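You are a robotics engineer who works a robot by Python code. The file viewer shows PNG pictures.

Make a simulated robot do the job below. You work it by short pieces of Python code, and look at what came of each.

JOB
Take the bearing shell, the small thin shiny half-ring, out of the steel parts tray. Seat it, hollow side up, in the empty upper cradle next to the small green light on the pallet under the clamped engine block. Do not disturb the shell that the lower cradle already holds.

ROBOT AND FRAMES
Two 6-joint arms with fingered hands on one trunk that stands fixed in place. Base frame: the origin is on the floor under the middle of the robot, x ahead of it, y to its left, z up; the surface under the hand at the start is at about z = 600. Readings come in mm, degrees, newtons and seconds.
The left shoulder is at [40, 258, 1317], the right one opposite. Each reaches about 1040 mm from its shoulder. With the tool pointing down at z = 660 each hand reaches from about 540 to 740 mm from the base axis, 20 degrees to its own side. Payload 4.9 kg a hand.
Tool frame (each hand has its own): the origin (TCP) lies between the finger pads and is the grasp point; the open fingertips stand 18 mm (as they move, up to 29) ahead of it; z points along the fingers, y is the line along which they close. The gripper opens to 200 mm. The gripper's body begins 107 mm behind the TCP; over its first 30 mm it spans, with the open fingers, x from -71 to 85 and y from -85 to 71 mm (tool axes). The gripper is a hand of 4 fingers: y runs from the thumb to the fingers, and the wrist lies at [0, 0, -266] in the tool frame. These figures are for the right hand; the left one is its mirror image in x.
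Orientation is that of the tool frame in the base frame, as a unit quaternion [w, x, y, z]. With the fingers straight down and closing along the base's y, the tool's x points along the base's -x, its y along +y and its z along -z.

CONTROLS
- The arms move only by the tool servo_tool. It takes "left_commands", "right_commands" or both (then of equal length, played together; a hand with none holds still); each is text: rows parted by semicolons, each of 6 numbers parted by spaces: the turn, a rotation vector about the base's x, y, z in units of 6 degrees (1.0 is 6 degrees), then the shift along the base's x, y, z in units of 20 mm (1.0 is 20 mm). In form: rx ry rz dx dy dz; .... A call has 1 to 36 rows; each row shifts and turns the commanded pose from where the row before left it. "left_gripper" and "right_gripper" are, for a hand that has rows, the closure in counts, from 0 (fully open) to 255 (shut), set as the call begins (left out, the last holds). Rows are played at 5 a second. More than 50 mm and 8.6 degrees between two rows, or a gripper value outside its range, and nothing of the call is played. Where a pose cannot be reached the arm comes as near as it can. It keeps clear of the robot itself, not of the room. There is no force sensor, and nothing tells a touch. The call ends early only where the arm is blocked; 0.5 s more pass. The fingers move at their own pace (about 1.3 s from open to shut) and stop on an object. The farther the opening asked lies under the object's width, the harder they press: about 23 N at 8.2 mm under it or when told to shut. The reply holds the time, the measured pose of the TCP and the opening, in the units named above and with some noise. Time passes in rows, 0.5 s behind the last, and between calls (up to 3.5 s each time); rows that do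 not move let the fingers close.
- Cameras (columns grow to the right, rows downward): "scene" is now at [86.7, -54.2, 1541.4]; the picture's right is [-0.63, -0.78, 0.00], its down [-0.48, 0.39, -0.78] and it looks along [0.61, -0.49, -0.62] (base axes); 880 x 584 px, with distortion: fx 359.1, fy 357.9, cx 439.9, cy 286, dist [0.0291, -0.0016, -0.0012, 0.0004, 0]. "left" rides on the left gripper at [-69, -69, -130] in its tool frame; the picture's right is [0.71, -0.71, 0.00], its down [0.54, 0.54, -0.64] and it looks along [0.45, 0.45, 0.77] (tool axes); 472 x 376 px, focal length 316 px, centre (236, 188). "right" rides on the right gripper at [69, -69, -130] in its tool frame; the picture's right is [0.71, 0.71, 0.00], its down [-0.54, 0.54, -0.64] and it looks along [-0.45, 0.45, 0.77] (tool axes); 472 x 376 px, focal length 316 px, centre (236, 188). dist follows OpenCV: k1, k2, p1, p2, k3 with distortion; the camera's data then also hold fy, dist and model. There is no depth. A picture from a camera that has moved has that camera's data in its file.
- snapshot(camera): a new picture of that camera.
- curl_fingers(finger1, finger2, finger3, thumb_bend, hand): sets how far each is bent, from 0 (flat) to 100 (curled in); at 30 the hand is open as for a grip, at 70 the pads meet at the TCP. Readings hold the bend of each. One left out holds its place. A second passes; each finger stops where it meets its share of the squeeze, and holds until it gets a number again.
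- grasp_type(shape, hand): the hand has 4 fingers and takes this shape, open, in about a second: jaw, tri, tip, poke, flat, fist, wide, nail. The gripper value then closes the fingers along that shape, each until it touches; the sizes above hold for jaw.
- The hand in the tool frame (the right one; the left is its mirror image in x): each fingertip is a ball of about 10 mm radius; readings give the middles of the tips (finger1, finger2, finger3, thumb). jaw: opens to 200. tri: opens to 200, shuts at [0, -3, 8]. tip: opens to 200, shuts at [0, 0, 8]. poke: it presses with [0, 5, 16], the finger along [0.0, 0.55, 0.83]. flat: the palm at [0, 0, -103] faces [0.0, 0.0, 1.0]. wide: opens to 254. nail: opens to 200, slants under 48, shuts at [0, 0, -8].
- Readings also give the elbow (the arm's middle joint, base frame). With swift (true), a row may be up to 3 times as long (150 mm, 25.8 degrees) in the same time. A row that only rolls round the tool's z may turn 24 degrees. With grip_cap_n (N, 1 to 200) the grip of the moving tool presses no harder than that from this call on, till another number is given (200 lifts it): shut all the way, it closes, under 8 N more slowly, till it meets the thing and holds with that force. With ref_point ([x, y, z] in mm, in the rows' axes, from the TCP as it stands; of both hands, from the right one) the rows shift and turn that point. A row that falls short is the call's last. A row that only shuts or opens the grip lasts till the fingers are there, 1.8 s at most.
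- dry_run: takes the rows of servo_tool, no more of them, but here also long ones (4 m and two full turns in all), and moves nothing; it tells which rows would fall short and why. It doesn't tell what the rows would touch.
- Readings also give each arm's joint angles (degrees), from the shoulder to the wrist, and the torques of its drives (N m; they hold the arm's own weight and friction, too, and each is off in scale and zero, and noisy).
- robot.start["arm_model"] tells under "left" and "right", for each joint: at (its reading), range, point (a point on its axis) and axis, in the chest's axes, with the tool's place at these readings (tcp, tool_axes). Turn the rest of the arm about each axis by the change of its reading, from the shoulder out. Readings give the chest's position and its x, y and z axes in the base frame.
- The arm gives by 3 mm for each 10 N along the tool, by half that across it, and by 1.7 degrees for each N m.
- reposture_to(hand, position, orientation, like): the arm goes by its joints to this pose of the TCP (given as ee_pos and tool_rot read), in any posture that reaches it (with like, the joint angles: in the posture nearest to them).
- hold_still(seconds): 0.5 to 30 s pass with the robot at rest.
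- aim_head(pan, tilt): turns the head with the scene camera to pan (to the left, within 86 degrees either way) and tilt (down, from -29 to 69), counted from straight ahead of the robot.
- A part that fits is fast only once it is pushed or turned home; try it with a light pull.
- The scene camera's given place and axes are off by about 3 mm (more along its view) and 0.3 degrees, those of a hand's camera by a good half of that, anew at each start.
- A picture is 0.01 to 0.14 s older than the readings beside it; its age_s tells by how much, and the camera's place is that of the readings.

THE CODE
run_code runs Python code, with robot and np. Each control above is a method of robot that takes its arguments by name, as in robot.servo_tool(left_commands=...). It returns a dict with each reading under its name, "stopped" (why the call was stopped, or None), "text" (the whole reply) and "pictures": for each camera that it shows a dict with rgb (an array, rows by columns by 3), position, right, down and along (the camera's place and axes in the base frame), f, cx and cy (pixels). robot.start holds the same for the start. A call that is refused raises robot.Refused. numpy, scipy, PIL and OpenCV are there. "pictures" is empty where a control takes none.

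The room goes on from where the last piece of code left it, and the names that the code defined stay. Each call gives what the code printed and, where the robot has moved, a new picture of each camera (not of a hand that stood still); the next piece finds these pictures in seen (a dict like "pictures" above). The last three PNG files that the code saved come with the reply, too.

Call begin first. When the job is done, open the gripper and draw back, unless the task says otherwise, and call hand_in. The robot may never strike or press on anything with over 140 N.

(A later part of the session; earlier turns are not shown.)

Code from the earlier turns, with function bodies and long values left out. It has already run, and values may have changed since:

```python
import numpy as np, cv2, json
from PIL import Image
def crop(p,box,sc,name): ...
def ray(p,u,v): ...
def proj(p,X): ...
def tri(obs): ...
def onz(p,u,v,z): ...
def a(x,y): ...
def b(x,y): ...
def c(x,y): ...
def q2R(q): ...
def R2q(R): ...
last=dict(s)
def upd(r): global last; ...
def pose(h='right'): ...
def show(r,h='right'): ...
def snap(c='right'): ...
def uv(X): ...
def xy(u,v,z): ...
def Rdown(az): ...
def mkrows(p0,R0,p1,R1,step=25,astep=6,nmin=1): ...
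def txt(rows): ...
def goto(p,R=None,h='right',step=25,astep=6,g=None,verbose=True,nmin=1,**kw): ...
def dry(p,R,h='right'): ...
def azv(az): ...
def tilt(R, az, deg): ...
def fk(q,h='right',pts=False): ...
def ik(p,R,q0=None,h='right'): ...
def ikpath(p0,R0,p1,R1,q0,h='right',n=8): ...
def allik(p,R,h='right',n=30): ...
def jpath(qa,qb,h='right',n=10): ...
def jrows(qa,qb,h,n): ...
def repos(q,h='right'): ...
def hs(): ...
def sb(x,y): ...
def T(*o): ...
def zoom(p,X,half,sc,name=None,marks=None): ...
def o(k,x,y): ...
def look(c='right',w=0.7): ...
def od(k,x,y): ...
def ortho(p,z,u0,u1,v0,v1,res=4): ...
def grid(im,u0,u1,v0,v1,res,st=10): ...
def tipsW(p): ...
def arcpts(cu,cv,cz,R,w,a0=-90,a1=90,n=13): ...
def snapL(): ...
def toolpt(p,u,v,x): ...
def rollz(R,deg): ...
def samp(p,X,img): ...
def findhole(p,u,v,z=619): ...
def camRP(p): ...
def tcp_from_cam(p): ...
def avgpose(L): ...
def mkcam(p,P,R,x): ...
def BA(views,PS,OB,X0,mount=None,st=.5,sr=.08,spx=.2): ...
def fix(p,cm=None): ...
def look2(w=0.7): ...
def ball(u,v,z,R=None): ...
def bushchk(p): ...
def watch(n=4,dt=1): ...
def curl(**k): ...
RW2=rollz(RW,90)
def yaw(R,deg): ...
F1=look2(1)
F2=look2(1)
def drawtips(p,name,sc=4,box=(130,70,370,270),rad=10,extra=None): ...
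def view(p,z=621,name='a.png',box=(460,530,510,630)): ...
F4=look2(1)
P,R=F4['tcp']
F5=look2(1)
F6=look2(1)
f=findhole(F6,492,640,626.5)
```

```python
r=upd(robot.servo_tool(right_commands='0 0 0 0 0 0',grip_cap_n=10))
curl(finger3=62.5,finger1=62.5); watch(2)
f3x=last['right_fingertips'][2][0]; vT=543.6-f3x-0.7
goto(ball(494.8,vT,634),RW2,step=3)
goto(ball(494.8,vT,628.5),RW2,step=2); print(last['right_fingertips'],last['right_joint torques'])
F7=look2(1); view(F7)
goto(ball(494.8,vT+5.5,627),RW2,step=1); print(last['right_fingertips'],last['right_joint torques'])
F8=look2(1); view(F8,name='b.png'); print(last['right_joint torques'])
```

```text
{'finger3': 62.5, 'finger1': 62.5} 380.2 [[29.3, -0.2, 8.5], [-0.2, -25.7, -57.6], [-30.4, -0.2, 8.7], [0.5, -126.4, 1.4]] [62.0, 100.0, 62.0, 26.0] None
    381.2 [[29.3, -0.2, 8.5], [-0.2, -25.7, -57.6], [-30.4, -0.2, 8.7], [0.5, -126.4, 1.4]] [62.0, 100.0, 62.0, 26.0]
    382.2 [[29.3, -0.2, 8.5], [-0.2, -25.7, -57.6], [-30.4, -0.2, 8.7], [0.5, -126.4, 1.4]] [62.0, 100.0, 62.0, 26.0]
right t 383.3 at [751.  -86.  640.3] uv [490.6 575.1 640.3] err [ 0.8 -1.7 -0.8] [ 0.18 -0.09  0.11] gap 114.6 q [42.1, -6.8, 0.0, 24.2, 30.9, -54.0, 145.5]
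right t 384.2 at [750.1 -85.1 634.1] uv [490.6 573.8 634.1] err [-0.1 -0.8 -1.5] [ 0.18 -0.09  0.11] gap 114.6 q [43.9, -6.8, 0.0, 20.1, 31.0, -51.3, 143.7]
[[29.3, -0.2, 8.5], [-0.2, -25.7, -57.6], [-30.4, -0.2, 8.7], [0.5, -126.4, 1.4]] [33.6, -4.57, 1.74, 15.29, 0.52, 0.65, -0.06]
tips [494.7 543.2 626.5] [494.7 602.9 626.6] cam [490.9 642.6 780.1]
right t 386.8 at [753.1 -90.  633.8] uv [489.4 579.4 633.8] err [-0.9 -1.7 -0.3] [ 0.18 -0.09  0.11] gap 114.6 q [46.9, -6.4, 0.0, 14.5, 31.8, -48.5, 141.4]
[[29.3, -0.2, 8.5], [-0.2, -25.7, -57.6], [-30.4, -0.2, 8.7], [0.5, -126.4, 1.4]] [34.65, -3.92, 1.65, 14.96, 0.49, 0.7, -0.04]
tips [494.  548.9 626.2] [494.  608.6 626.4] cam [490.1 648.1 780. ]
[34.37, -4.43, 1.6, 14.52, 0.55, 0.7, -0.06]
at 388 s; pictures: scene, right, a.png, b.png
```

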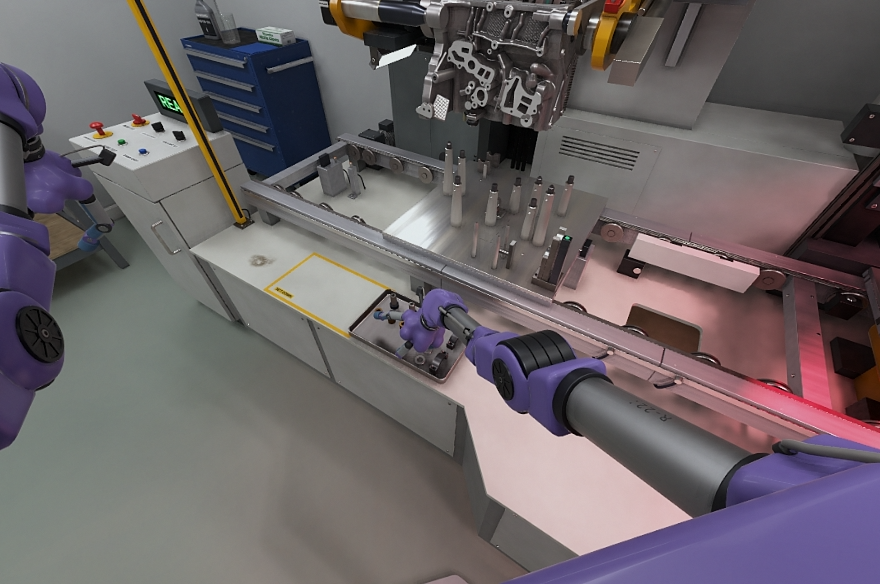

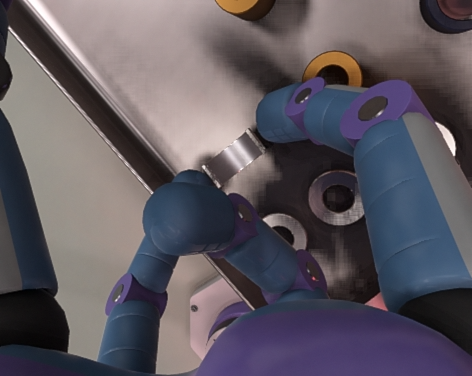

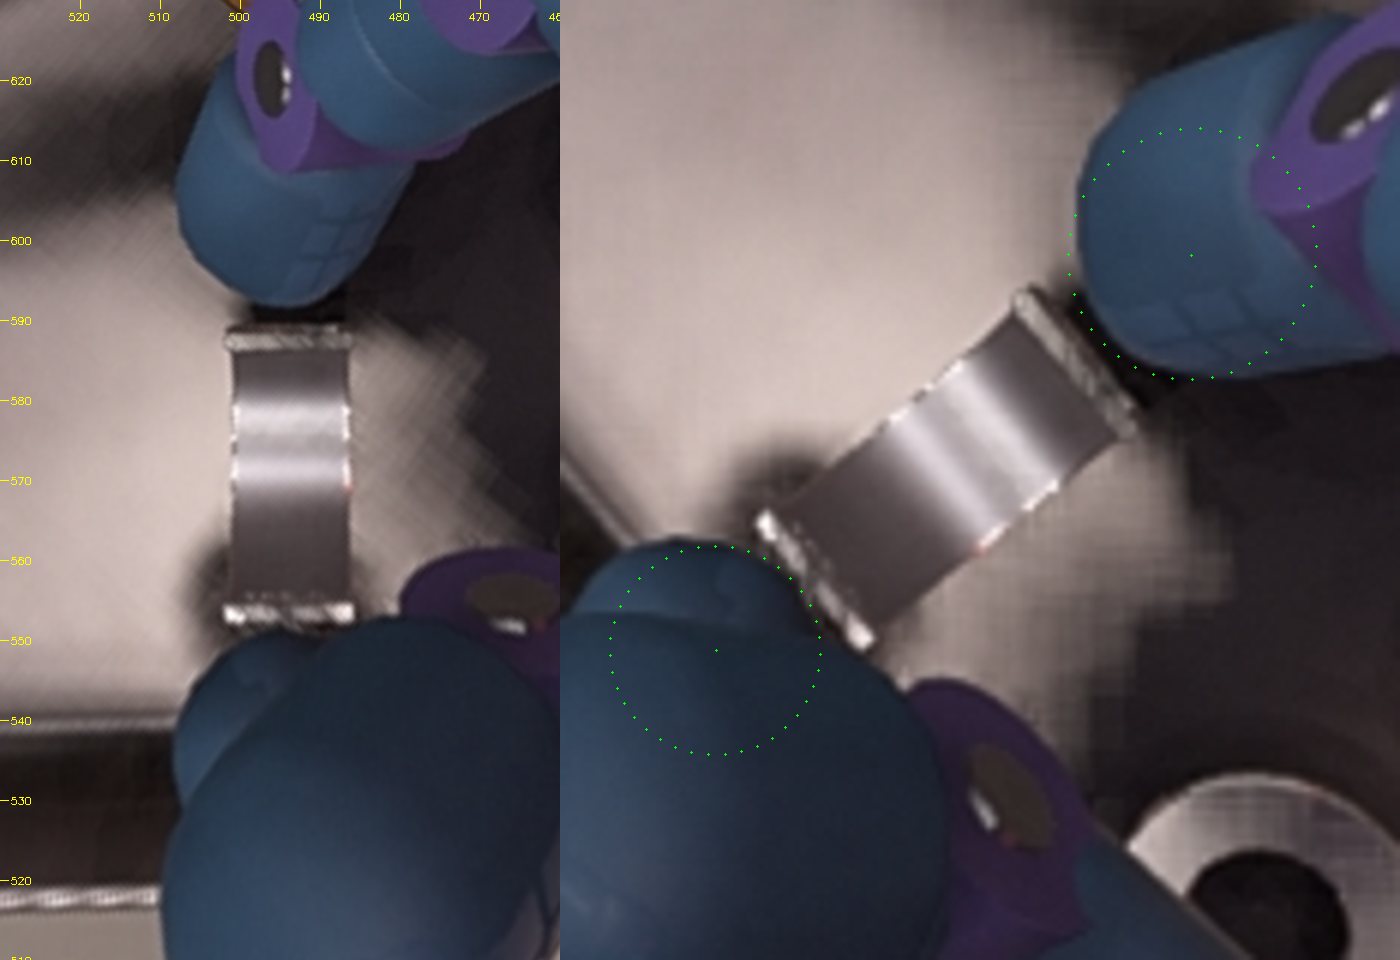

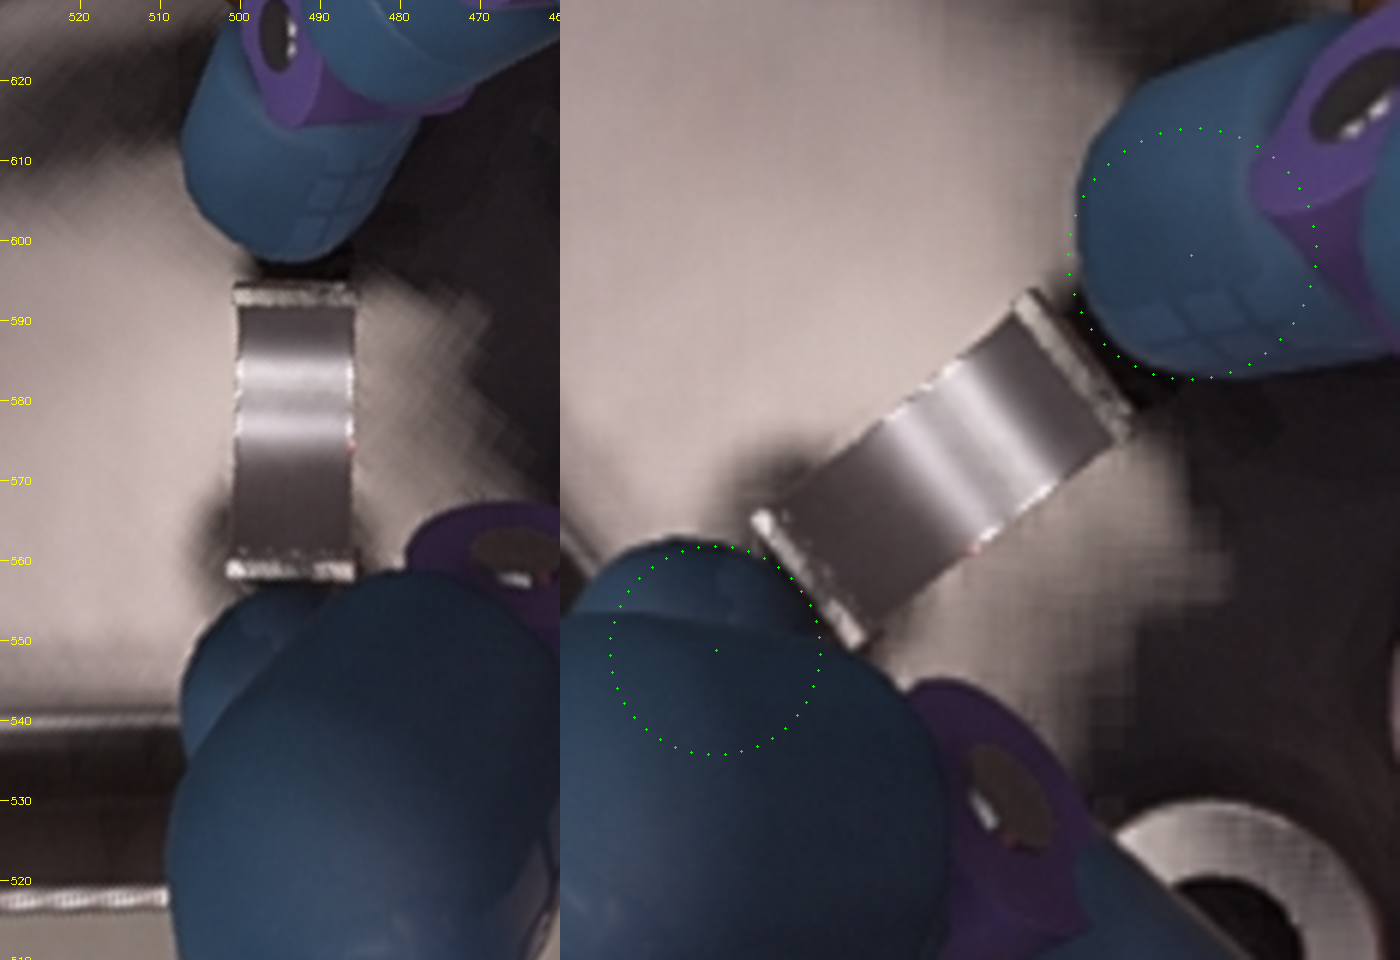

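```python
RW3=rollz(tilt(Rdown(-47),43,29),90)
goto(ball(494.6,vT+3.3,626.5,RW3),RW3,step=1,nmin=4)
goto(ball(494.6,vT+3.0,621.5,RW3),RW3,step=1); print(last['right_fingertips'],last['right_joint torques'])
F9=look2(1); view(F9); print(last['right_joint torques'])
```

```text
right t 389.0 at [752.5 -88.3 633.4] uv [490.1 577.8 633.4] err [ 0.4 -1.3 -0.1] [0.12 0.17 0.06] gap 114.1 q [43.3, -6.2, 0.0, 20.5, 33.4, -50.2, 141.1]
right t 390.8 at [753.9 -88.4 629.6] uv [491.1 578.8 629.6] err [ 2.  -1.6  1.1] [-0.02 -0.07  0.26] gap 115.3 q [46.9, -6.1, 0.0, 13.3, 33.9, -46.0, 138.0]
[[28.8, 1.0, 8.2], [-0.2, -25.7, -57.6], [-30.4, -0.2, 8.7], [0.5, -126.4, 1.4]] [28.52, -2.08, 1.58, 10.51, -0.08, 0.36, -0.03]
tips [495.1 547.9 621.5] [494.9 606.7 621.7] cam [486.2 646.8 774.8]
[29.49, -2.87, 1.54, 9.95, 0.2, 0.38, -0.1]
at 392 s; pictures: scene, right, a.png
```

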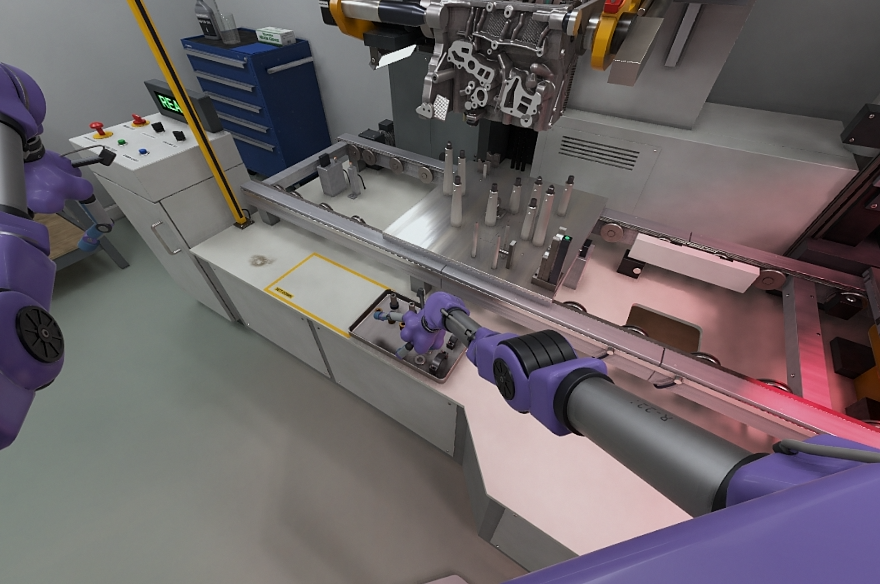

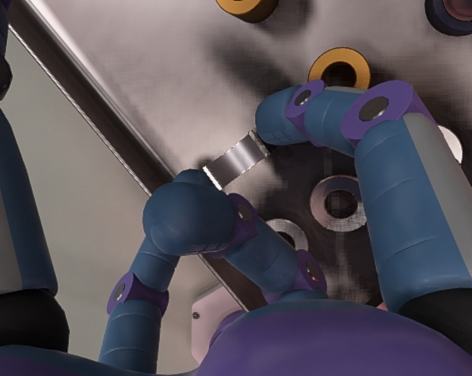

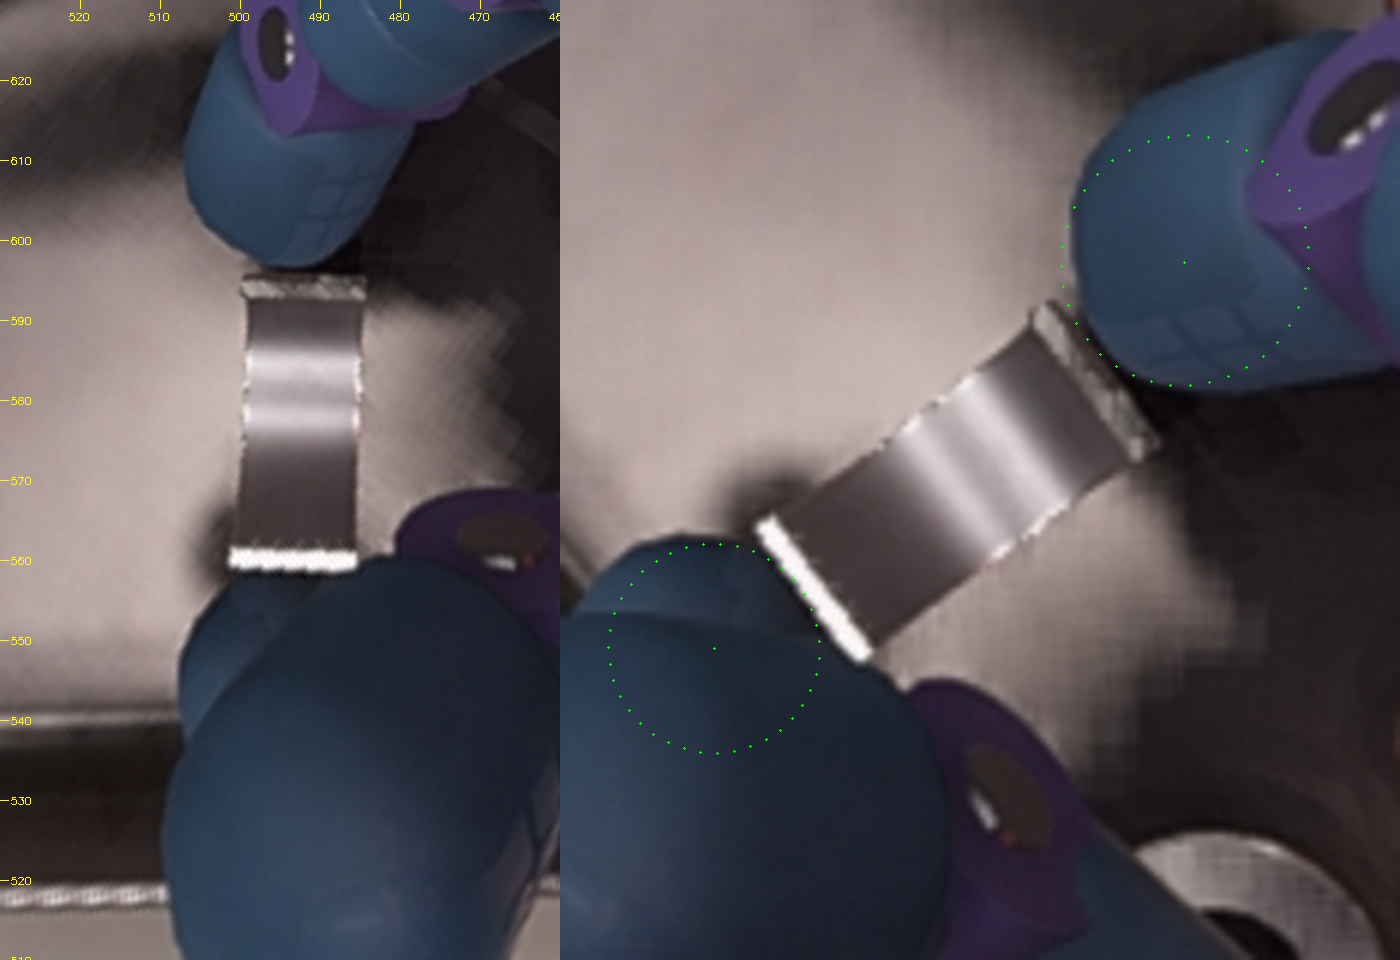

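```python
goto(ball(493.5,vT+2.6,623,RW3),RW3,step=1,grip_cap_n=7); watch(1); print(last['right_fingertips'],last['right_joint torques'])
G0=look2(.5); view(G0,name='b.png')
curl(finger1=70,finger3=70); watch(5); print(last['right_joint torques'])
G1=look2(1); view(G1)
```

```text
right t 392.6 at [753.  -88.6 631.4] uv [490.3 578.3 631.4] err [ 2.2 -1.3  1.4] [0.12 0.17 0.06] gap 115.8 q [44.8, -6.1, 0.0, 17.2, 33.7, -48.2, 139.6]
    393.6 [[30.6, 0.4, 8.7], [-0.2, -25.7, -57.6], [-28.9, 0.0, 10.0], [0.7, -127.2, 0.7]] [61.0, 100.0, 62.0, 24.0]
[[30.6, 0.4, 8.7], [-0.2, -25.7, -57.6], [-28.9, 0.0, 10.0], [0.7, -127.2, 0.7]] [29.05, -5.78, 1.65, 11.47, 0.27, 0.21, -0.12]
tips [494.  548.3 621. ] [493.  607.8 621.9] cam [484.5 646.3 775.6]
{'finger1': 70, 'finger3': 70} 395.2 [[27.7, 1.7, 8.7], [-0.2, -25.7, -57.6], [-27.9, -0.7, 9.5], [0.7, -127.2, 0.7]] [62.0, 100.0, 62.0, 24.0] None
    396.2 [[27.9, 2.5, 10.1], [-0.2, -25.7, -57.6], [-28.3, -0.9, 7.7], [0.7, -127.2, 0.7]] [63.0, 100.0, 63.0, 24.0]
    397.2 [[27.9, 2.5, 10.1], [-0.2, -25.7, -57.6], [-28.3, -0.9, 7.7], [0.7, -127.2, 0.7]] [63.0, 100.0, 63.0, 24.0]
    398.2 [[27.9, 2.5, 10.1], [-0.2, -25.7, -57.6], [-28.3, -0.9, 7.7], [0.7, -127.2, 0.7]] [63.0, 100.0, 63.0, 24.0]
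    399.2 [[27.9, 2.5, 10.1], [-0.2, -25.7, -57.6], [-28.3, -0.9, 7.7], [0.7, -127.2, 0.7]] [63.0, 100.0, 63.0, 24.0]
    400.2 [[27.9, 2.5, 10.1], [-0.2, -25.7, -57.6], [-28.3, -0.9, 7.7], [0.7, -127.2, 0.7]] [63.0, 100.0, 63.0, 24.0]
[31.02, -5.56, 1.59, 12.39, 0.47, 0.27, -0.13]
tips [492.9 548.2 622.8] [491.2 604.4 618.9] cam [484.1 645.9 774.8]
at 401 s; pictures: scene, right, b.png, a.png
```

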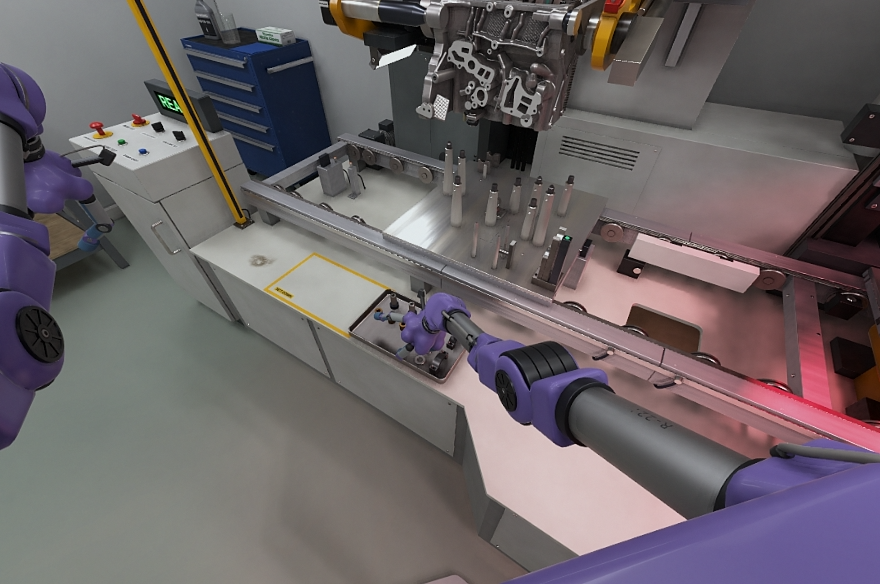

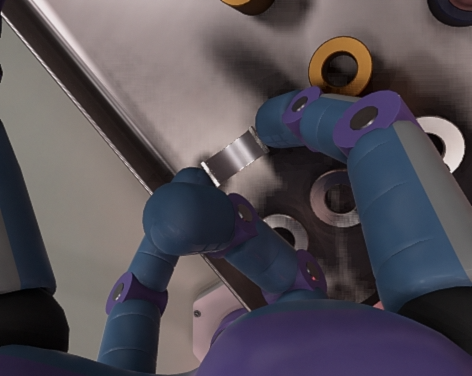

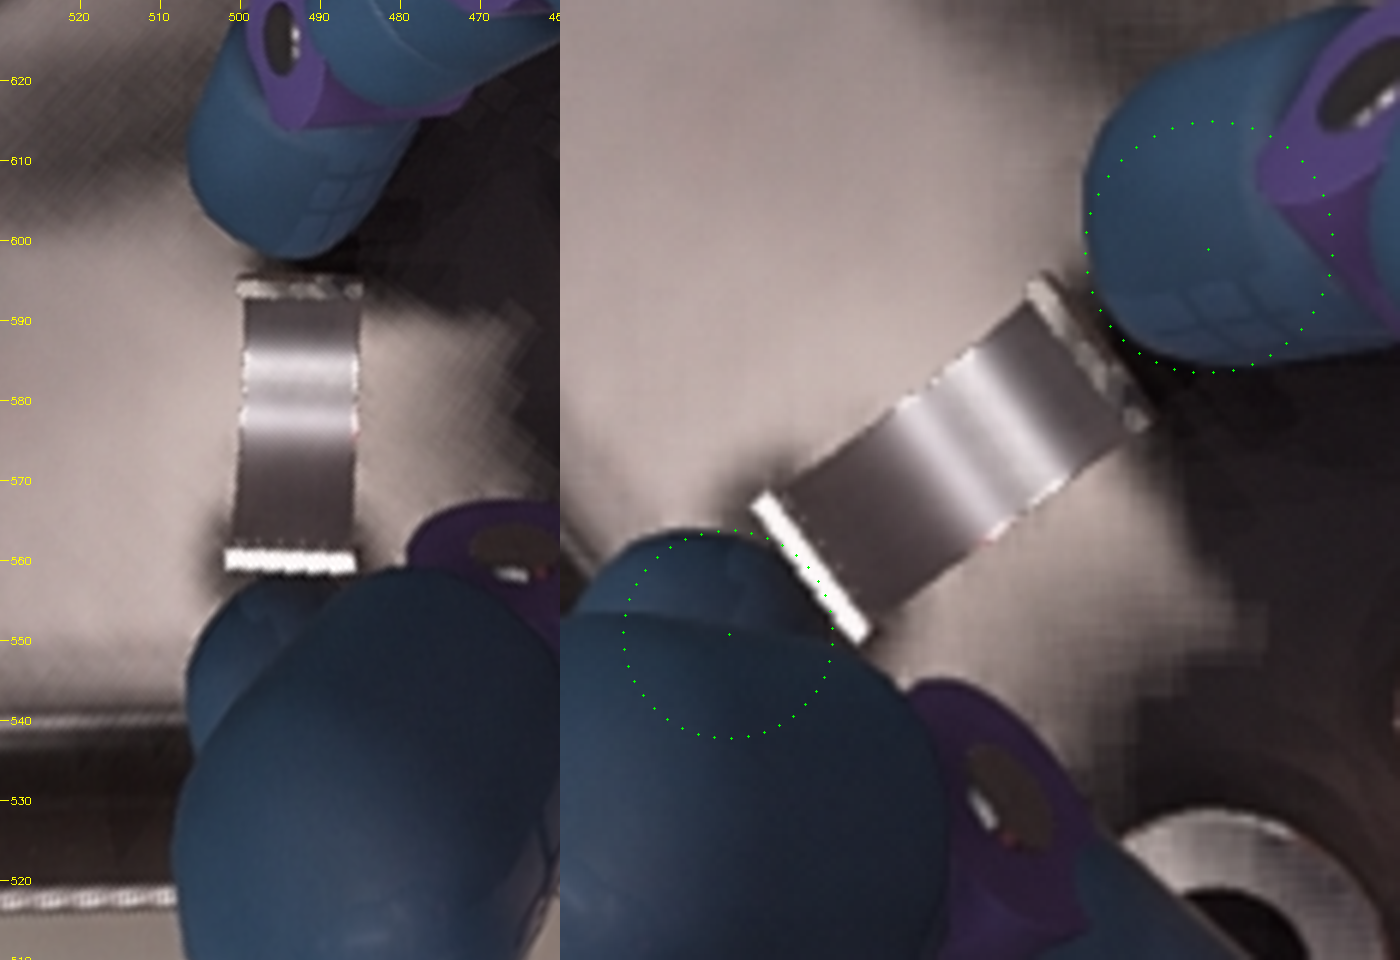

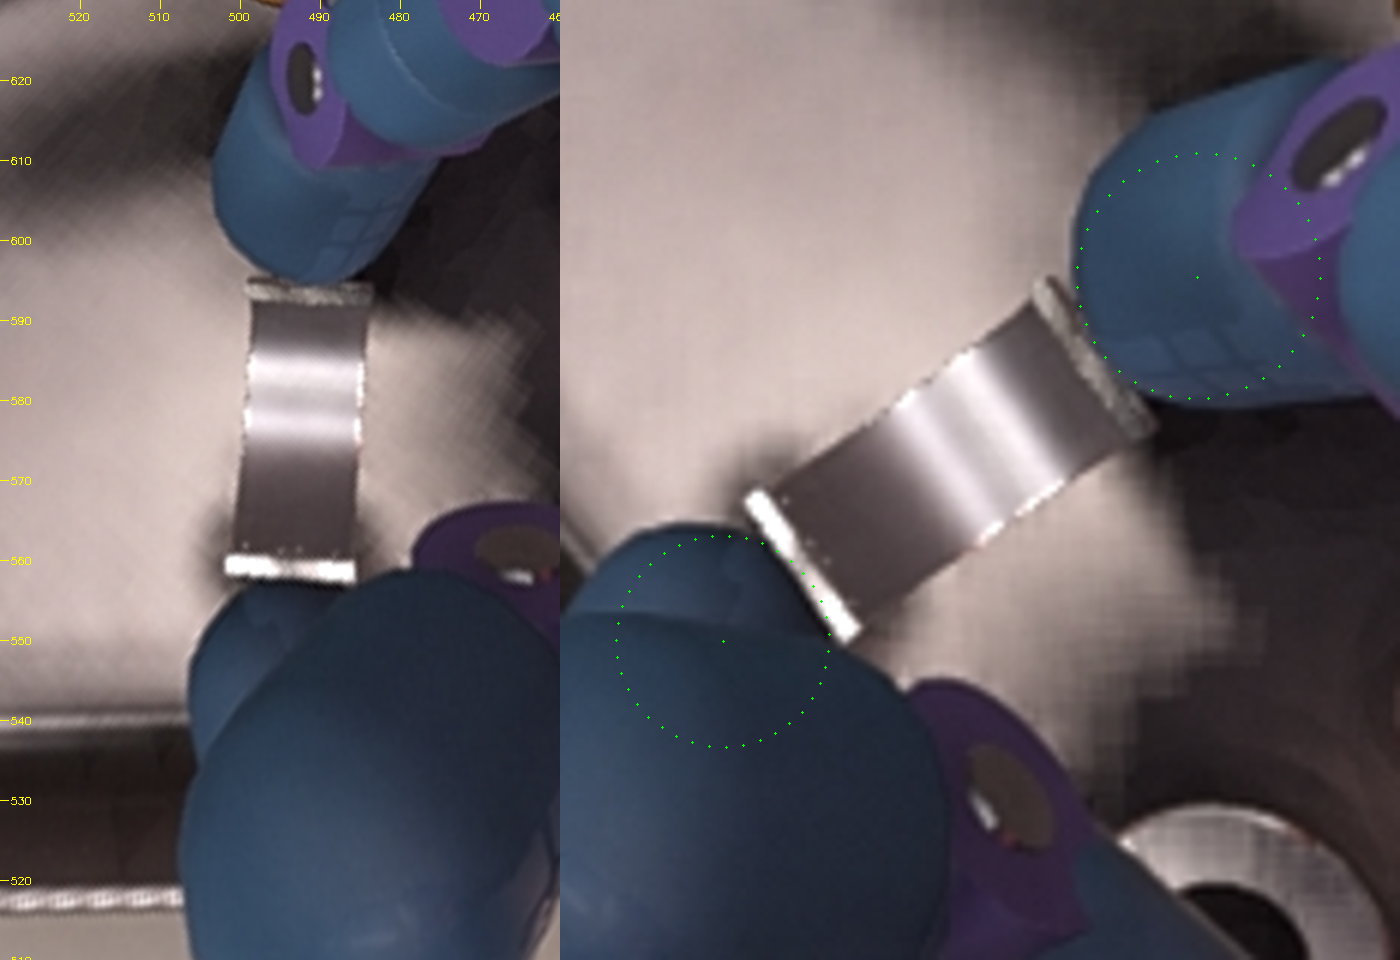

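```python
goto(ball(493.5,vT+2.6,625,RW3),RW3,step=.5); watch(2); print(last['right_joint torques'])
goto(ball(493.5,vT+2.6,634,RW3),RW3,step=1); watch(2); print(last['right_joint torques'])
G2=look2(1); view(G2,z=632)
```

```text
right t 402.9 at [750.9 -88.  631.9] uv [489.2 576.5 631.9] err [ 0.1 -0.7 -0.1] [0.12 0.17 0.06] gap 117.8 q [42.7, -6.2, 0.0, 21.2, 33.3, -50.4, 141.3]
    403.9 [[28.0, 2.2, 8.9], [-0.2, -25.7, -57.6], [-29.9, 0.5, 8.0], [0.7, -127.2, 0.7]] [63.0, 100.0, 62.0, 24.0]
    404.9 [[28.0, 2.2, 8.9], [-0.2, -25.7, -57.6], [-29.9, 0.5, 8.0], [0.7, -127.2, 0.7]] [63.0, 100.0, 62.0, 24.0]
[34.03, -4.89, 1.58, 14.96, 0.69, 0.72, -0.06]
right t 406.9 at [751.5 -87.9 640.7] uv [489.7 576.8 640.7] err [ 0.7 -0.6 -0.3] [0.12 0.17 0.06] gap 117.8 q [40.1, -6.3, 0.0, 27.4, 33.0, -54.3, 144.1]
    407.9 [[28.0, 2.2, 8.9], [-0.2, -25.7, -57.6], [-29.9, 0.5, 8.0], [0.7, -127.2, 0.7]] [63.0, 100.0, 62.0, 24.0]
    408.9 [[28.0, 2.2, 8.9], [-0.2, -25.7, -57.6], [-29.9, 0.5, 8.0], [0.7, -127.2, 0.7]] [63.0, 100.0, 62.0, 24.0]
[33.42, -4.95, 1.62, 15.45, 0.69, 0.78, -0.07]
tips [492.8 546.7 633.3] [491.7 604.6 631.6] cam [484.8 645.6 786.4]
at 410 s; pictures: scene, right, a.png
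```

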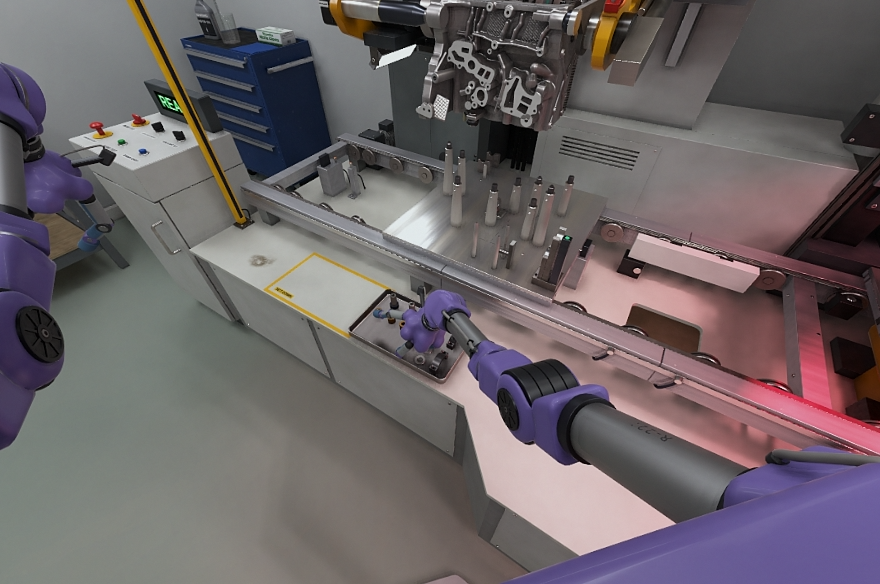

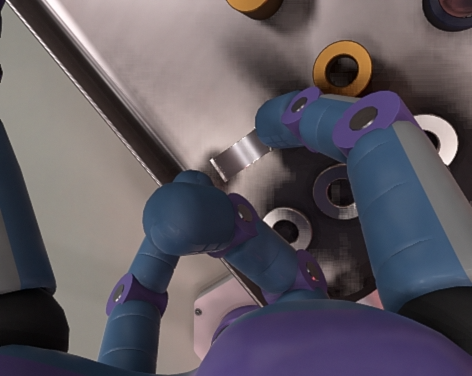

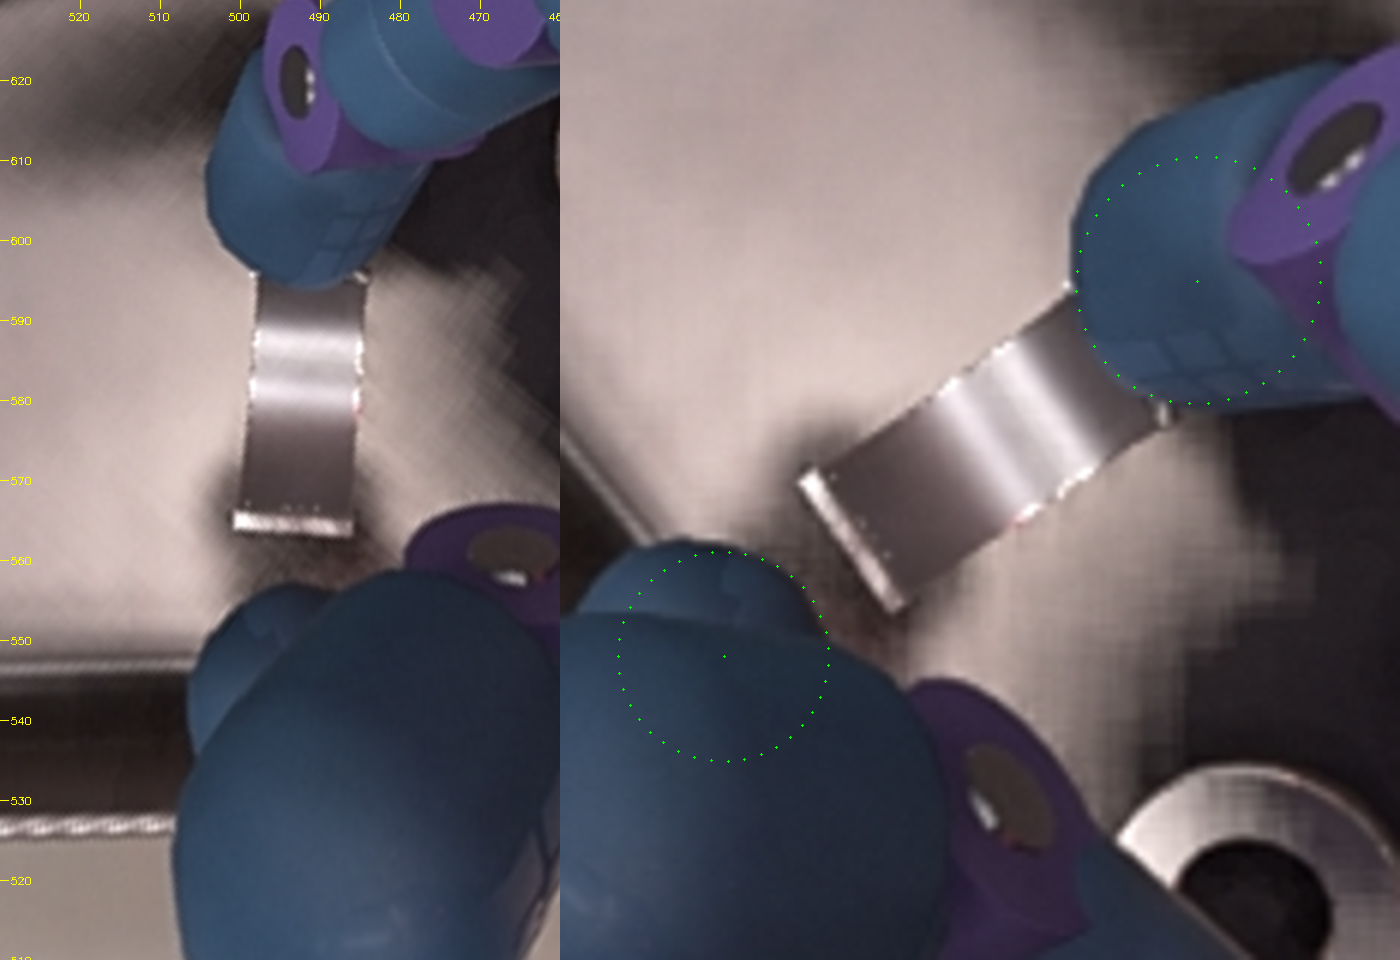

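```python
goto(ball(493.5,vT+2.6,645,RW3),RW3,step=4,grip_cap_n=10)
curl(finger1=58,finger3=58); watch(2,2)
G3=look2(.5)
curl(finger1=62,finger3=62); watch(2,1.5)
box2=(415,530,510,670)
Image.fromarray(np.hstack([grid(ortho(G3,z,*box2,res=6),*box2,6) for z in (621,607.7)])).save('a.png')
f=findhole(G3,492,641,626.5); print(f and uv(f[0]))
```

```text
right t 410.9 at [751.7 -89.2 653.2] uv [488.9 577.9 653.2] err [ 0.9 -1.9  1.2] [0.12 0.17 0.06] gap 116.3 q [38.1, -6.5, 0.0, 32.6, 32.9, -58.1, 146.6]
{'finger1': 58, 'finger3': 58} 412.2 [[34.8, 0.6, 8.8], [-0.2, -25.7, -57.6], [-38.1, -0.6, 7.6], [0.3, -126.4, 2.0]] [60.0, 100.0, 59.0, 26.0] None
    414.2 [[41.0, 0.3, 8.0], [-0.2, -25.7, -57.6], [-41.9, 0.5, 8.0], [0.3, -126.4, 2.0]] [57.0, 100.0, 57.0, 26.0]
    416.2 [[41.0, 0.3, 8.0], [-0.2, -25.7, -57.6], [-41.9, 0.5, 8.0], [0.3, -126.4, 2.0]] [57.0, 100.0, 57.0, 26.0]
{'finger1': 62, 'finger3': 62} 417.9 [[31.4, 0.3, 8.0], [-0.2, -25.7, -57.6], [-31.1, -0.5, 8.7], [0.3, -126.4, 2.0]] [62.0, 100.0, 61.0, 26.0] None
    419.4 [[30.3, -0.3, 8.2], [-0.2, -25.7, -57.6], [-29.9, 0.5, 7.6], [0.3, -126.4, 2.0]] [62.0, 100.0, 62.0, 26.0]
    420.9 [[30.3, -0.3, 8.2], [-0.2, -25.7, -57.6], [-29.9, 0.5, 7.6], [0.3, -126.4, 2.0]] [62.0, 100.0, 62.0, 26.0]
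[495.6 644.9 626.5]
at 421 s; pictures: scene, right, a.png
```

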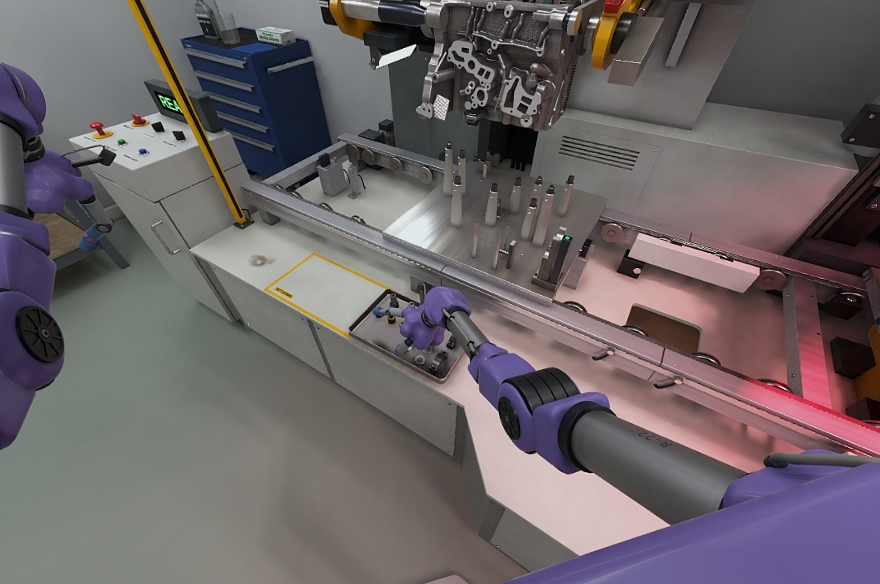

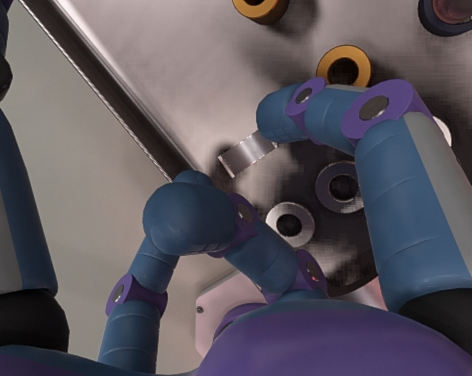

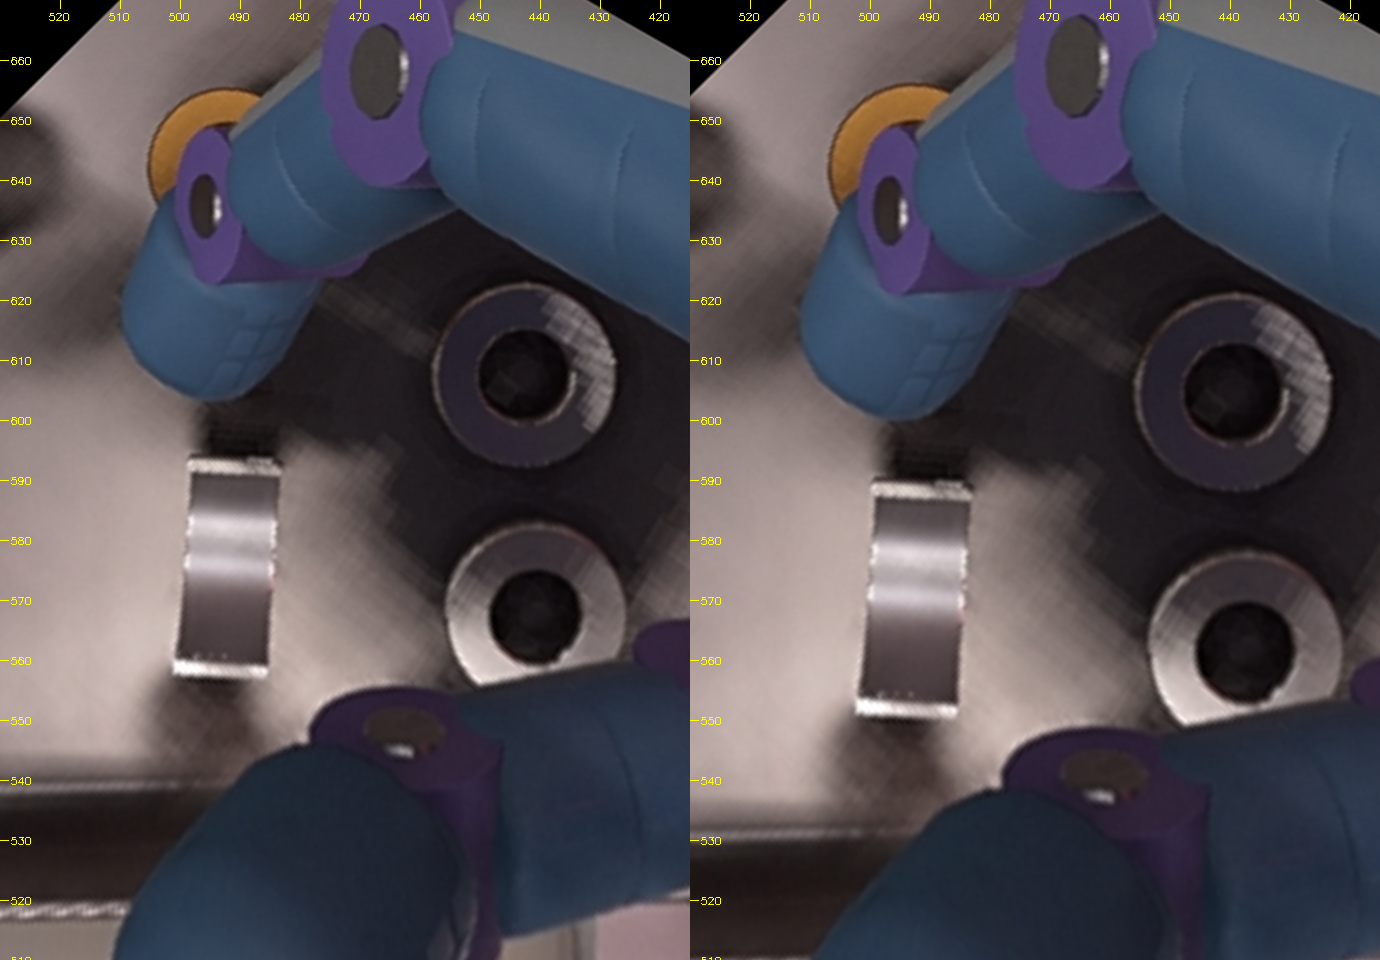

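```python
goto(ball(493,576.3,632,RW3),RW3,step=3)
goto(ball(493,576.3,626,RW3),RW3,step=1,grip_cap_n=7); watch(1); print(last['right_joint torques'])
G4=look2(.5); view(G4,name='b.png')
curl(finger1=70,finger3=70); watch(4); print(last['right_joint torques'])
G5=look2(1); view(G5)
```

```text
right t 422.1 at [751.7 -89.1 638.6] uv [489.  577.8 638.6] err [ 0.9 -1.2 -0.4] [0.16 0.27 0.09] gap 114.6 q [40.9, -6.2, 0.0, 25.7, 33.1, -53.3, 143.4]
right t 423.6 at [751.  -88.8 632.2] uv [488.7 577.1 632.2] err [ 0.2 -0.9 -0.8] [0.16 0.27 0.09] gap 115.6 q [42.5, -6.1, 0.0, 21.8, 33.4, -50.8, 141.5]
    424.6 [[30.3, -0.3, 8.2], [-0.2, -25.7, -57.6], [-29.9, 0.5, 7.6], [0.2, -127.1, 0.4]] [62.0, 100.0, 62.0, 24.0]
[33.85, -4.78, 1.66, 15.09, 0.68, 0.78, -0.07]
tips [492.2 547.1 625.5] [493.2 607.3 625.3] cam [484.5 645.9 778.3]
{'finger1': 70, 'finger3': 70} 426.4 [[26.8, 0.3, 8.8], [-0.2, -25.7, -57.6], [-27.0, -0.5, 9.8], [0.2, -127.1, 0.4]] [63.0, 100.0, 63.0, 24.0] None
    427.4 [[26.8, 0.3, 8.8], [-0.2, -25.7, -57.6], [-27.0, -0.5, 9.8], [0.2, -127.1, 0.4]] [63.0, 100.0, 63.0, 24.0]
    428.4 [[26.8, 0.3, 8.8], [-0.2, -25.7, -57.6], [-27.0, -0.5, 9.8], [0.2, -127.1, 0.4]] [63.0, 100.0, 63.0, 24.0]
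    429.4 [[26.8, 0.3, 8.8], [-0.2, -25.7, -57.6], [-27.0, -0.5, 9.8], [0.2, -127.1, 0.4]] [63.0, 100.0, 63.0, 24.0]
    430.4 [[26.8, 0.3, 8.8], [-0.2, -25.7, -57.6], [-27.0, -0.5, 9.8], [0.2, -127.1, 0.4]] [63.0, 100.0, 63.0, 24.0]
[32.54, -4.77, 1.65, 14.22, 0.59, 0.64, -0.08]
tips [494.2 550.2 624.5] [493.1 604.  625. ] cam [484.5 645.9 779. ]
at 431 s; pictures: scene, right, b.png, a.png
```

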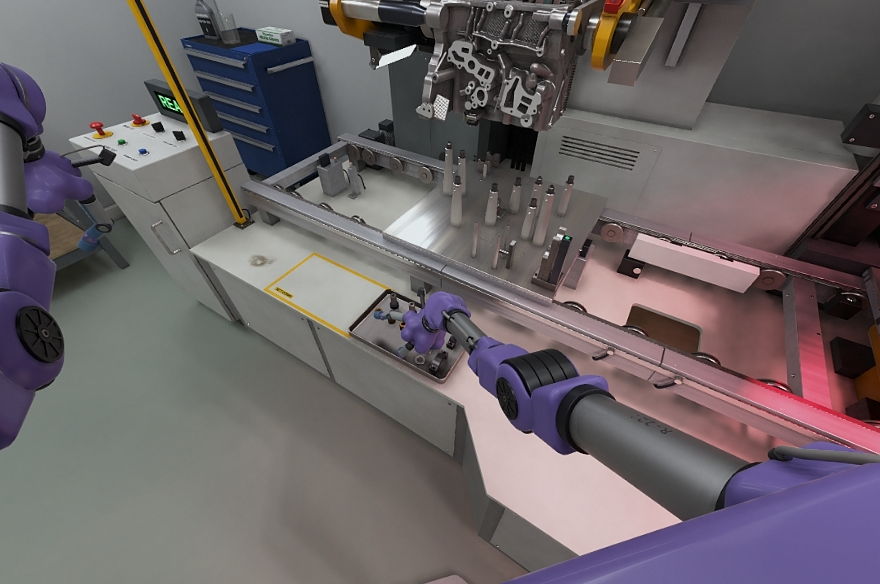

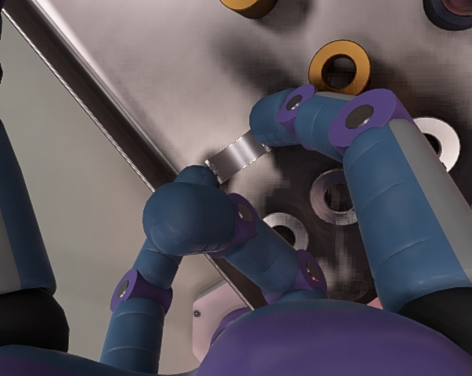

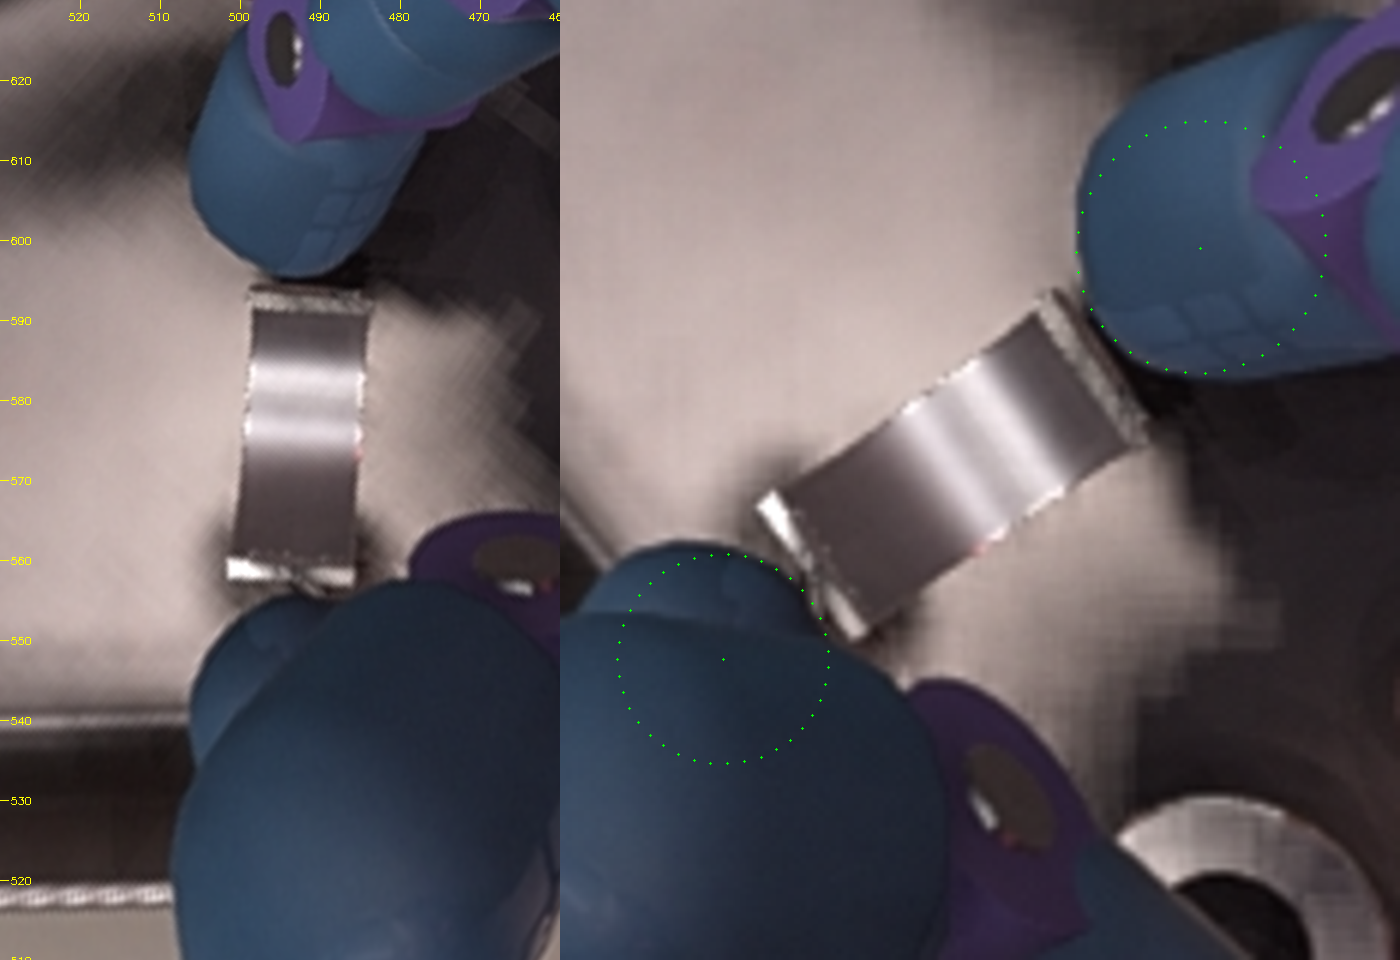

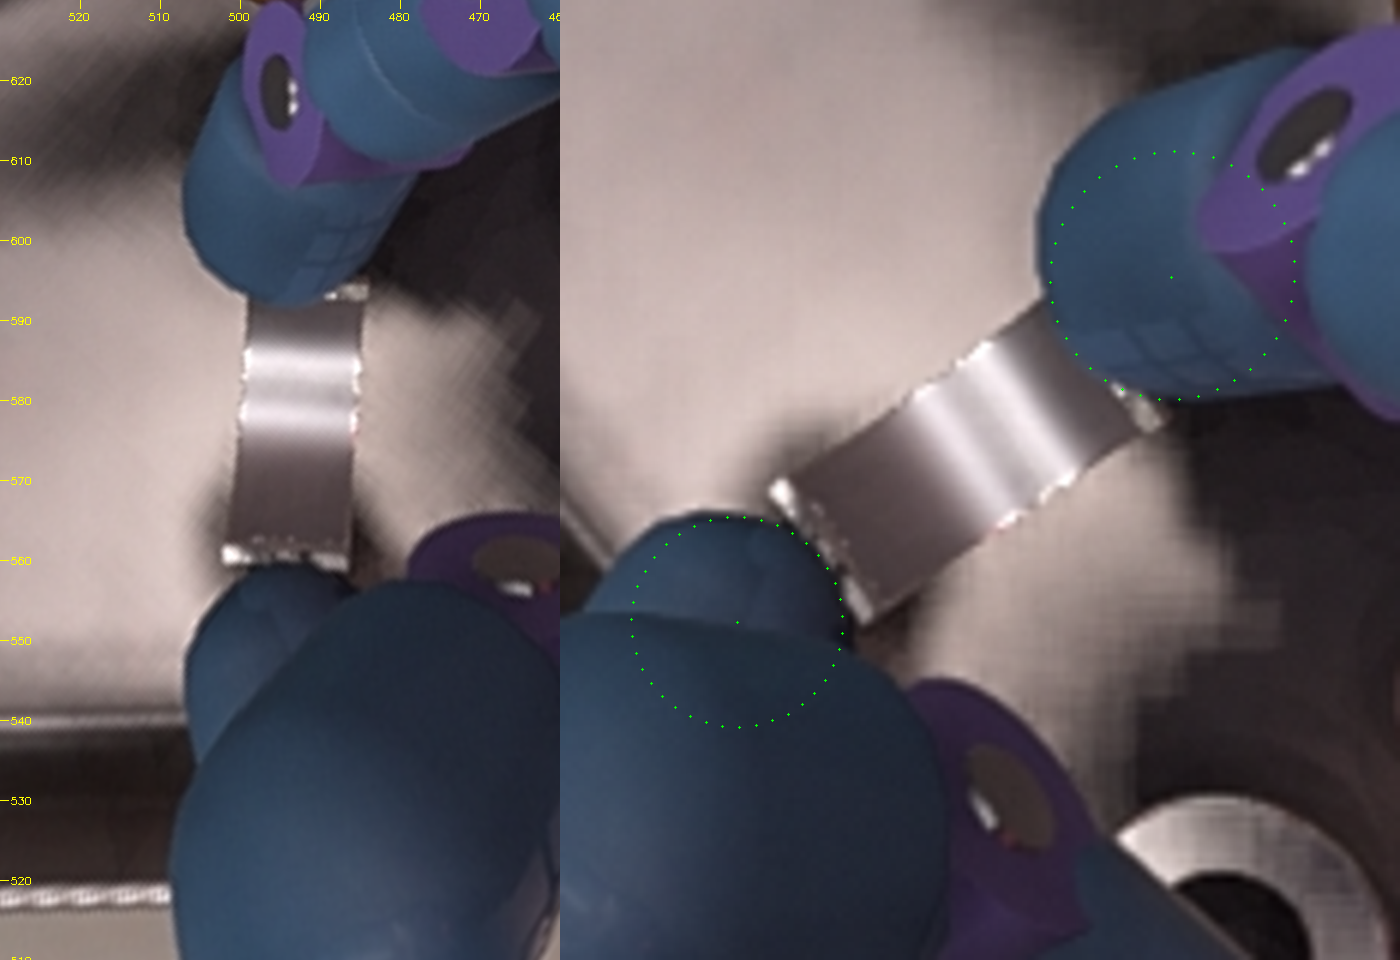

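```python
goto(ball(493,576.3,632,RW3),RW3,step=1); watch(2); print(last['right_joint torques'])
G6=look2(1); view(G6,z=627)
```

```text
right t 433.1 at [750.7 -89.2 639. ] uv [488.2 577.2 639. ] err [-0.1 -1.3  0. ] [-0.02  0.2   0.2 ] gap 114.3 q [40.7, -6.3, 0.0, 26.1, 33.1, -53.6, 143.6]
    434.1 [[24.0, 0.0, 9.3], [-0.2, -25.7, -57.6], [-23.5, -0.5, 9.6], [0.2, -127.1, 0.4]] [64.0, 100.0, 64.0, 24.0]
    435.1 [[24.0, 0.0, 9.3], [-0.2, -25.7, -57.6], [-23.5, -0.5, 9.6], [0.2, -127.1, 0.4]] [64.0, 100.0, 64.0, 24.0]
[33.58, -5.21, 1.72, 15.45, 0.7, 0.78, -0.09]
tips [494.  553.2 631.2] [493.5 600.7 631.1] cam [484.7 645.6 785.3]
at 436 s; pictures: scene, right, a.png
```

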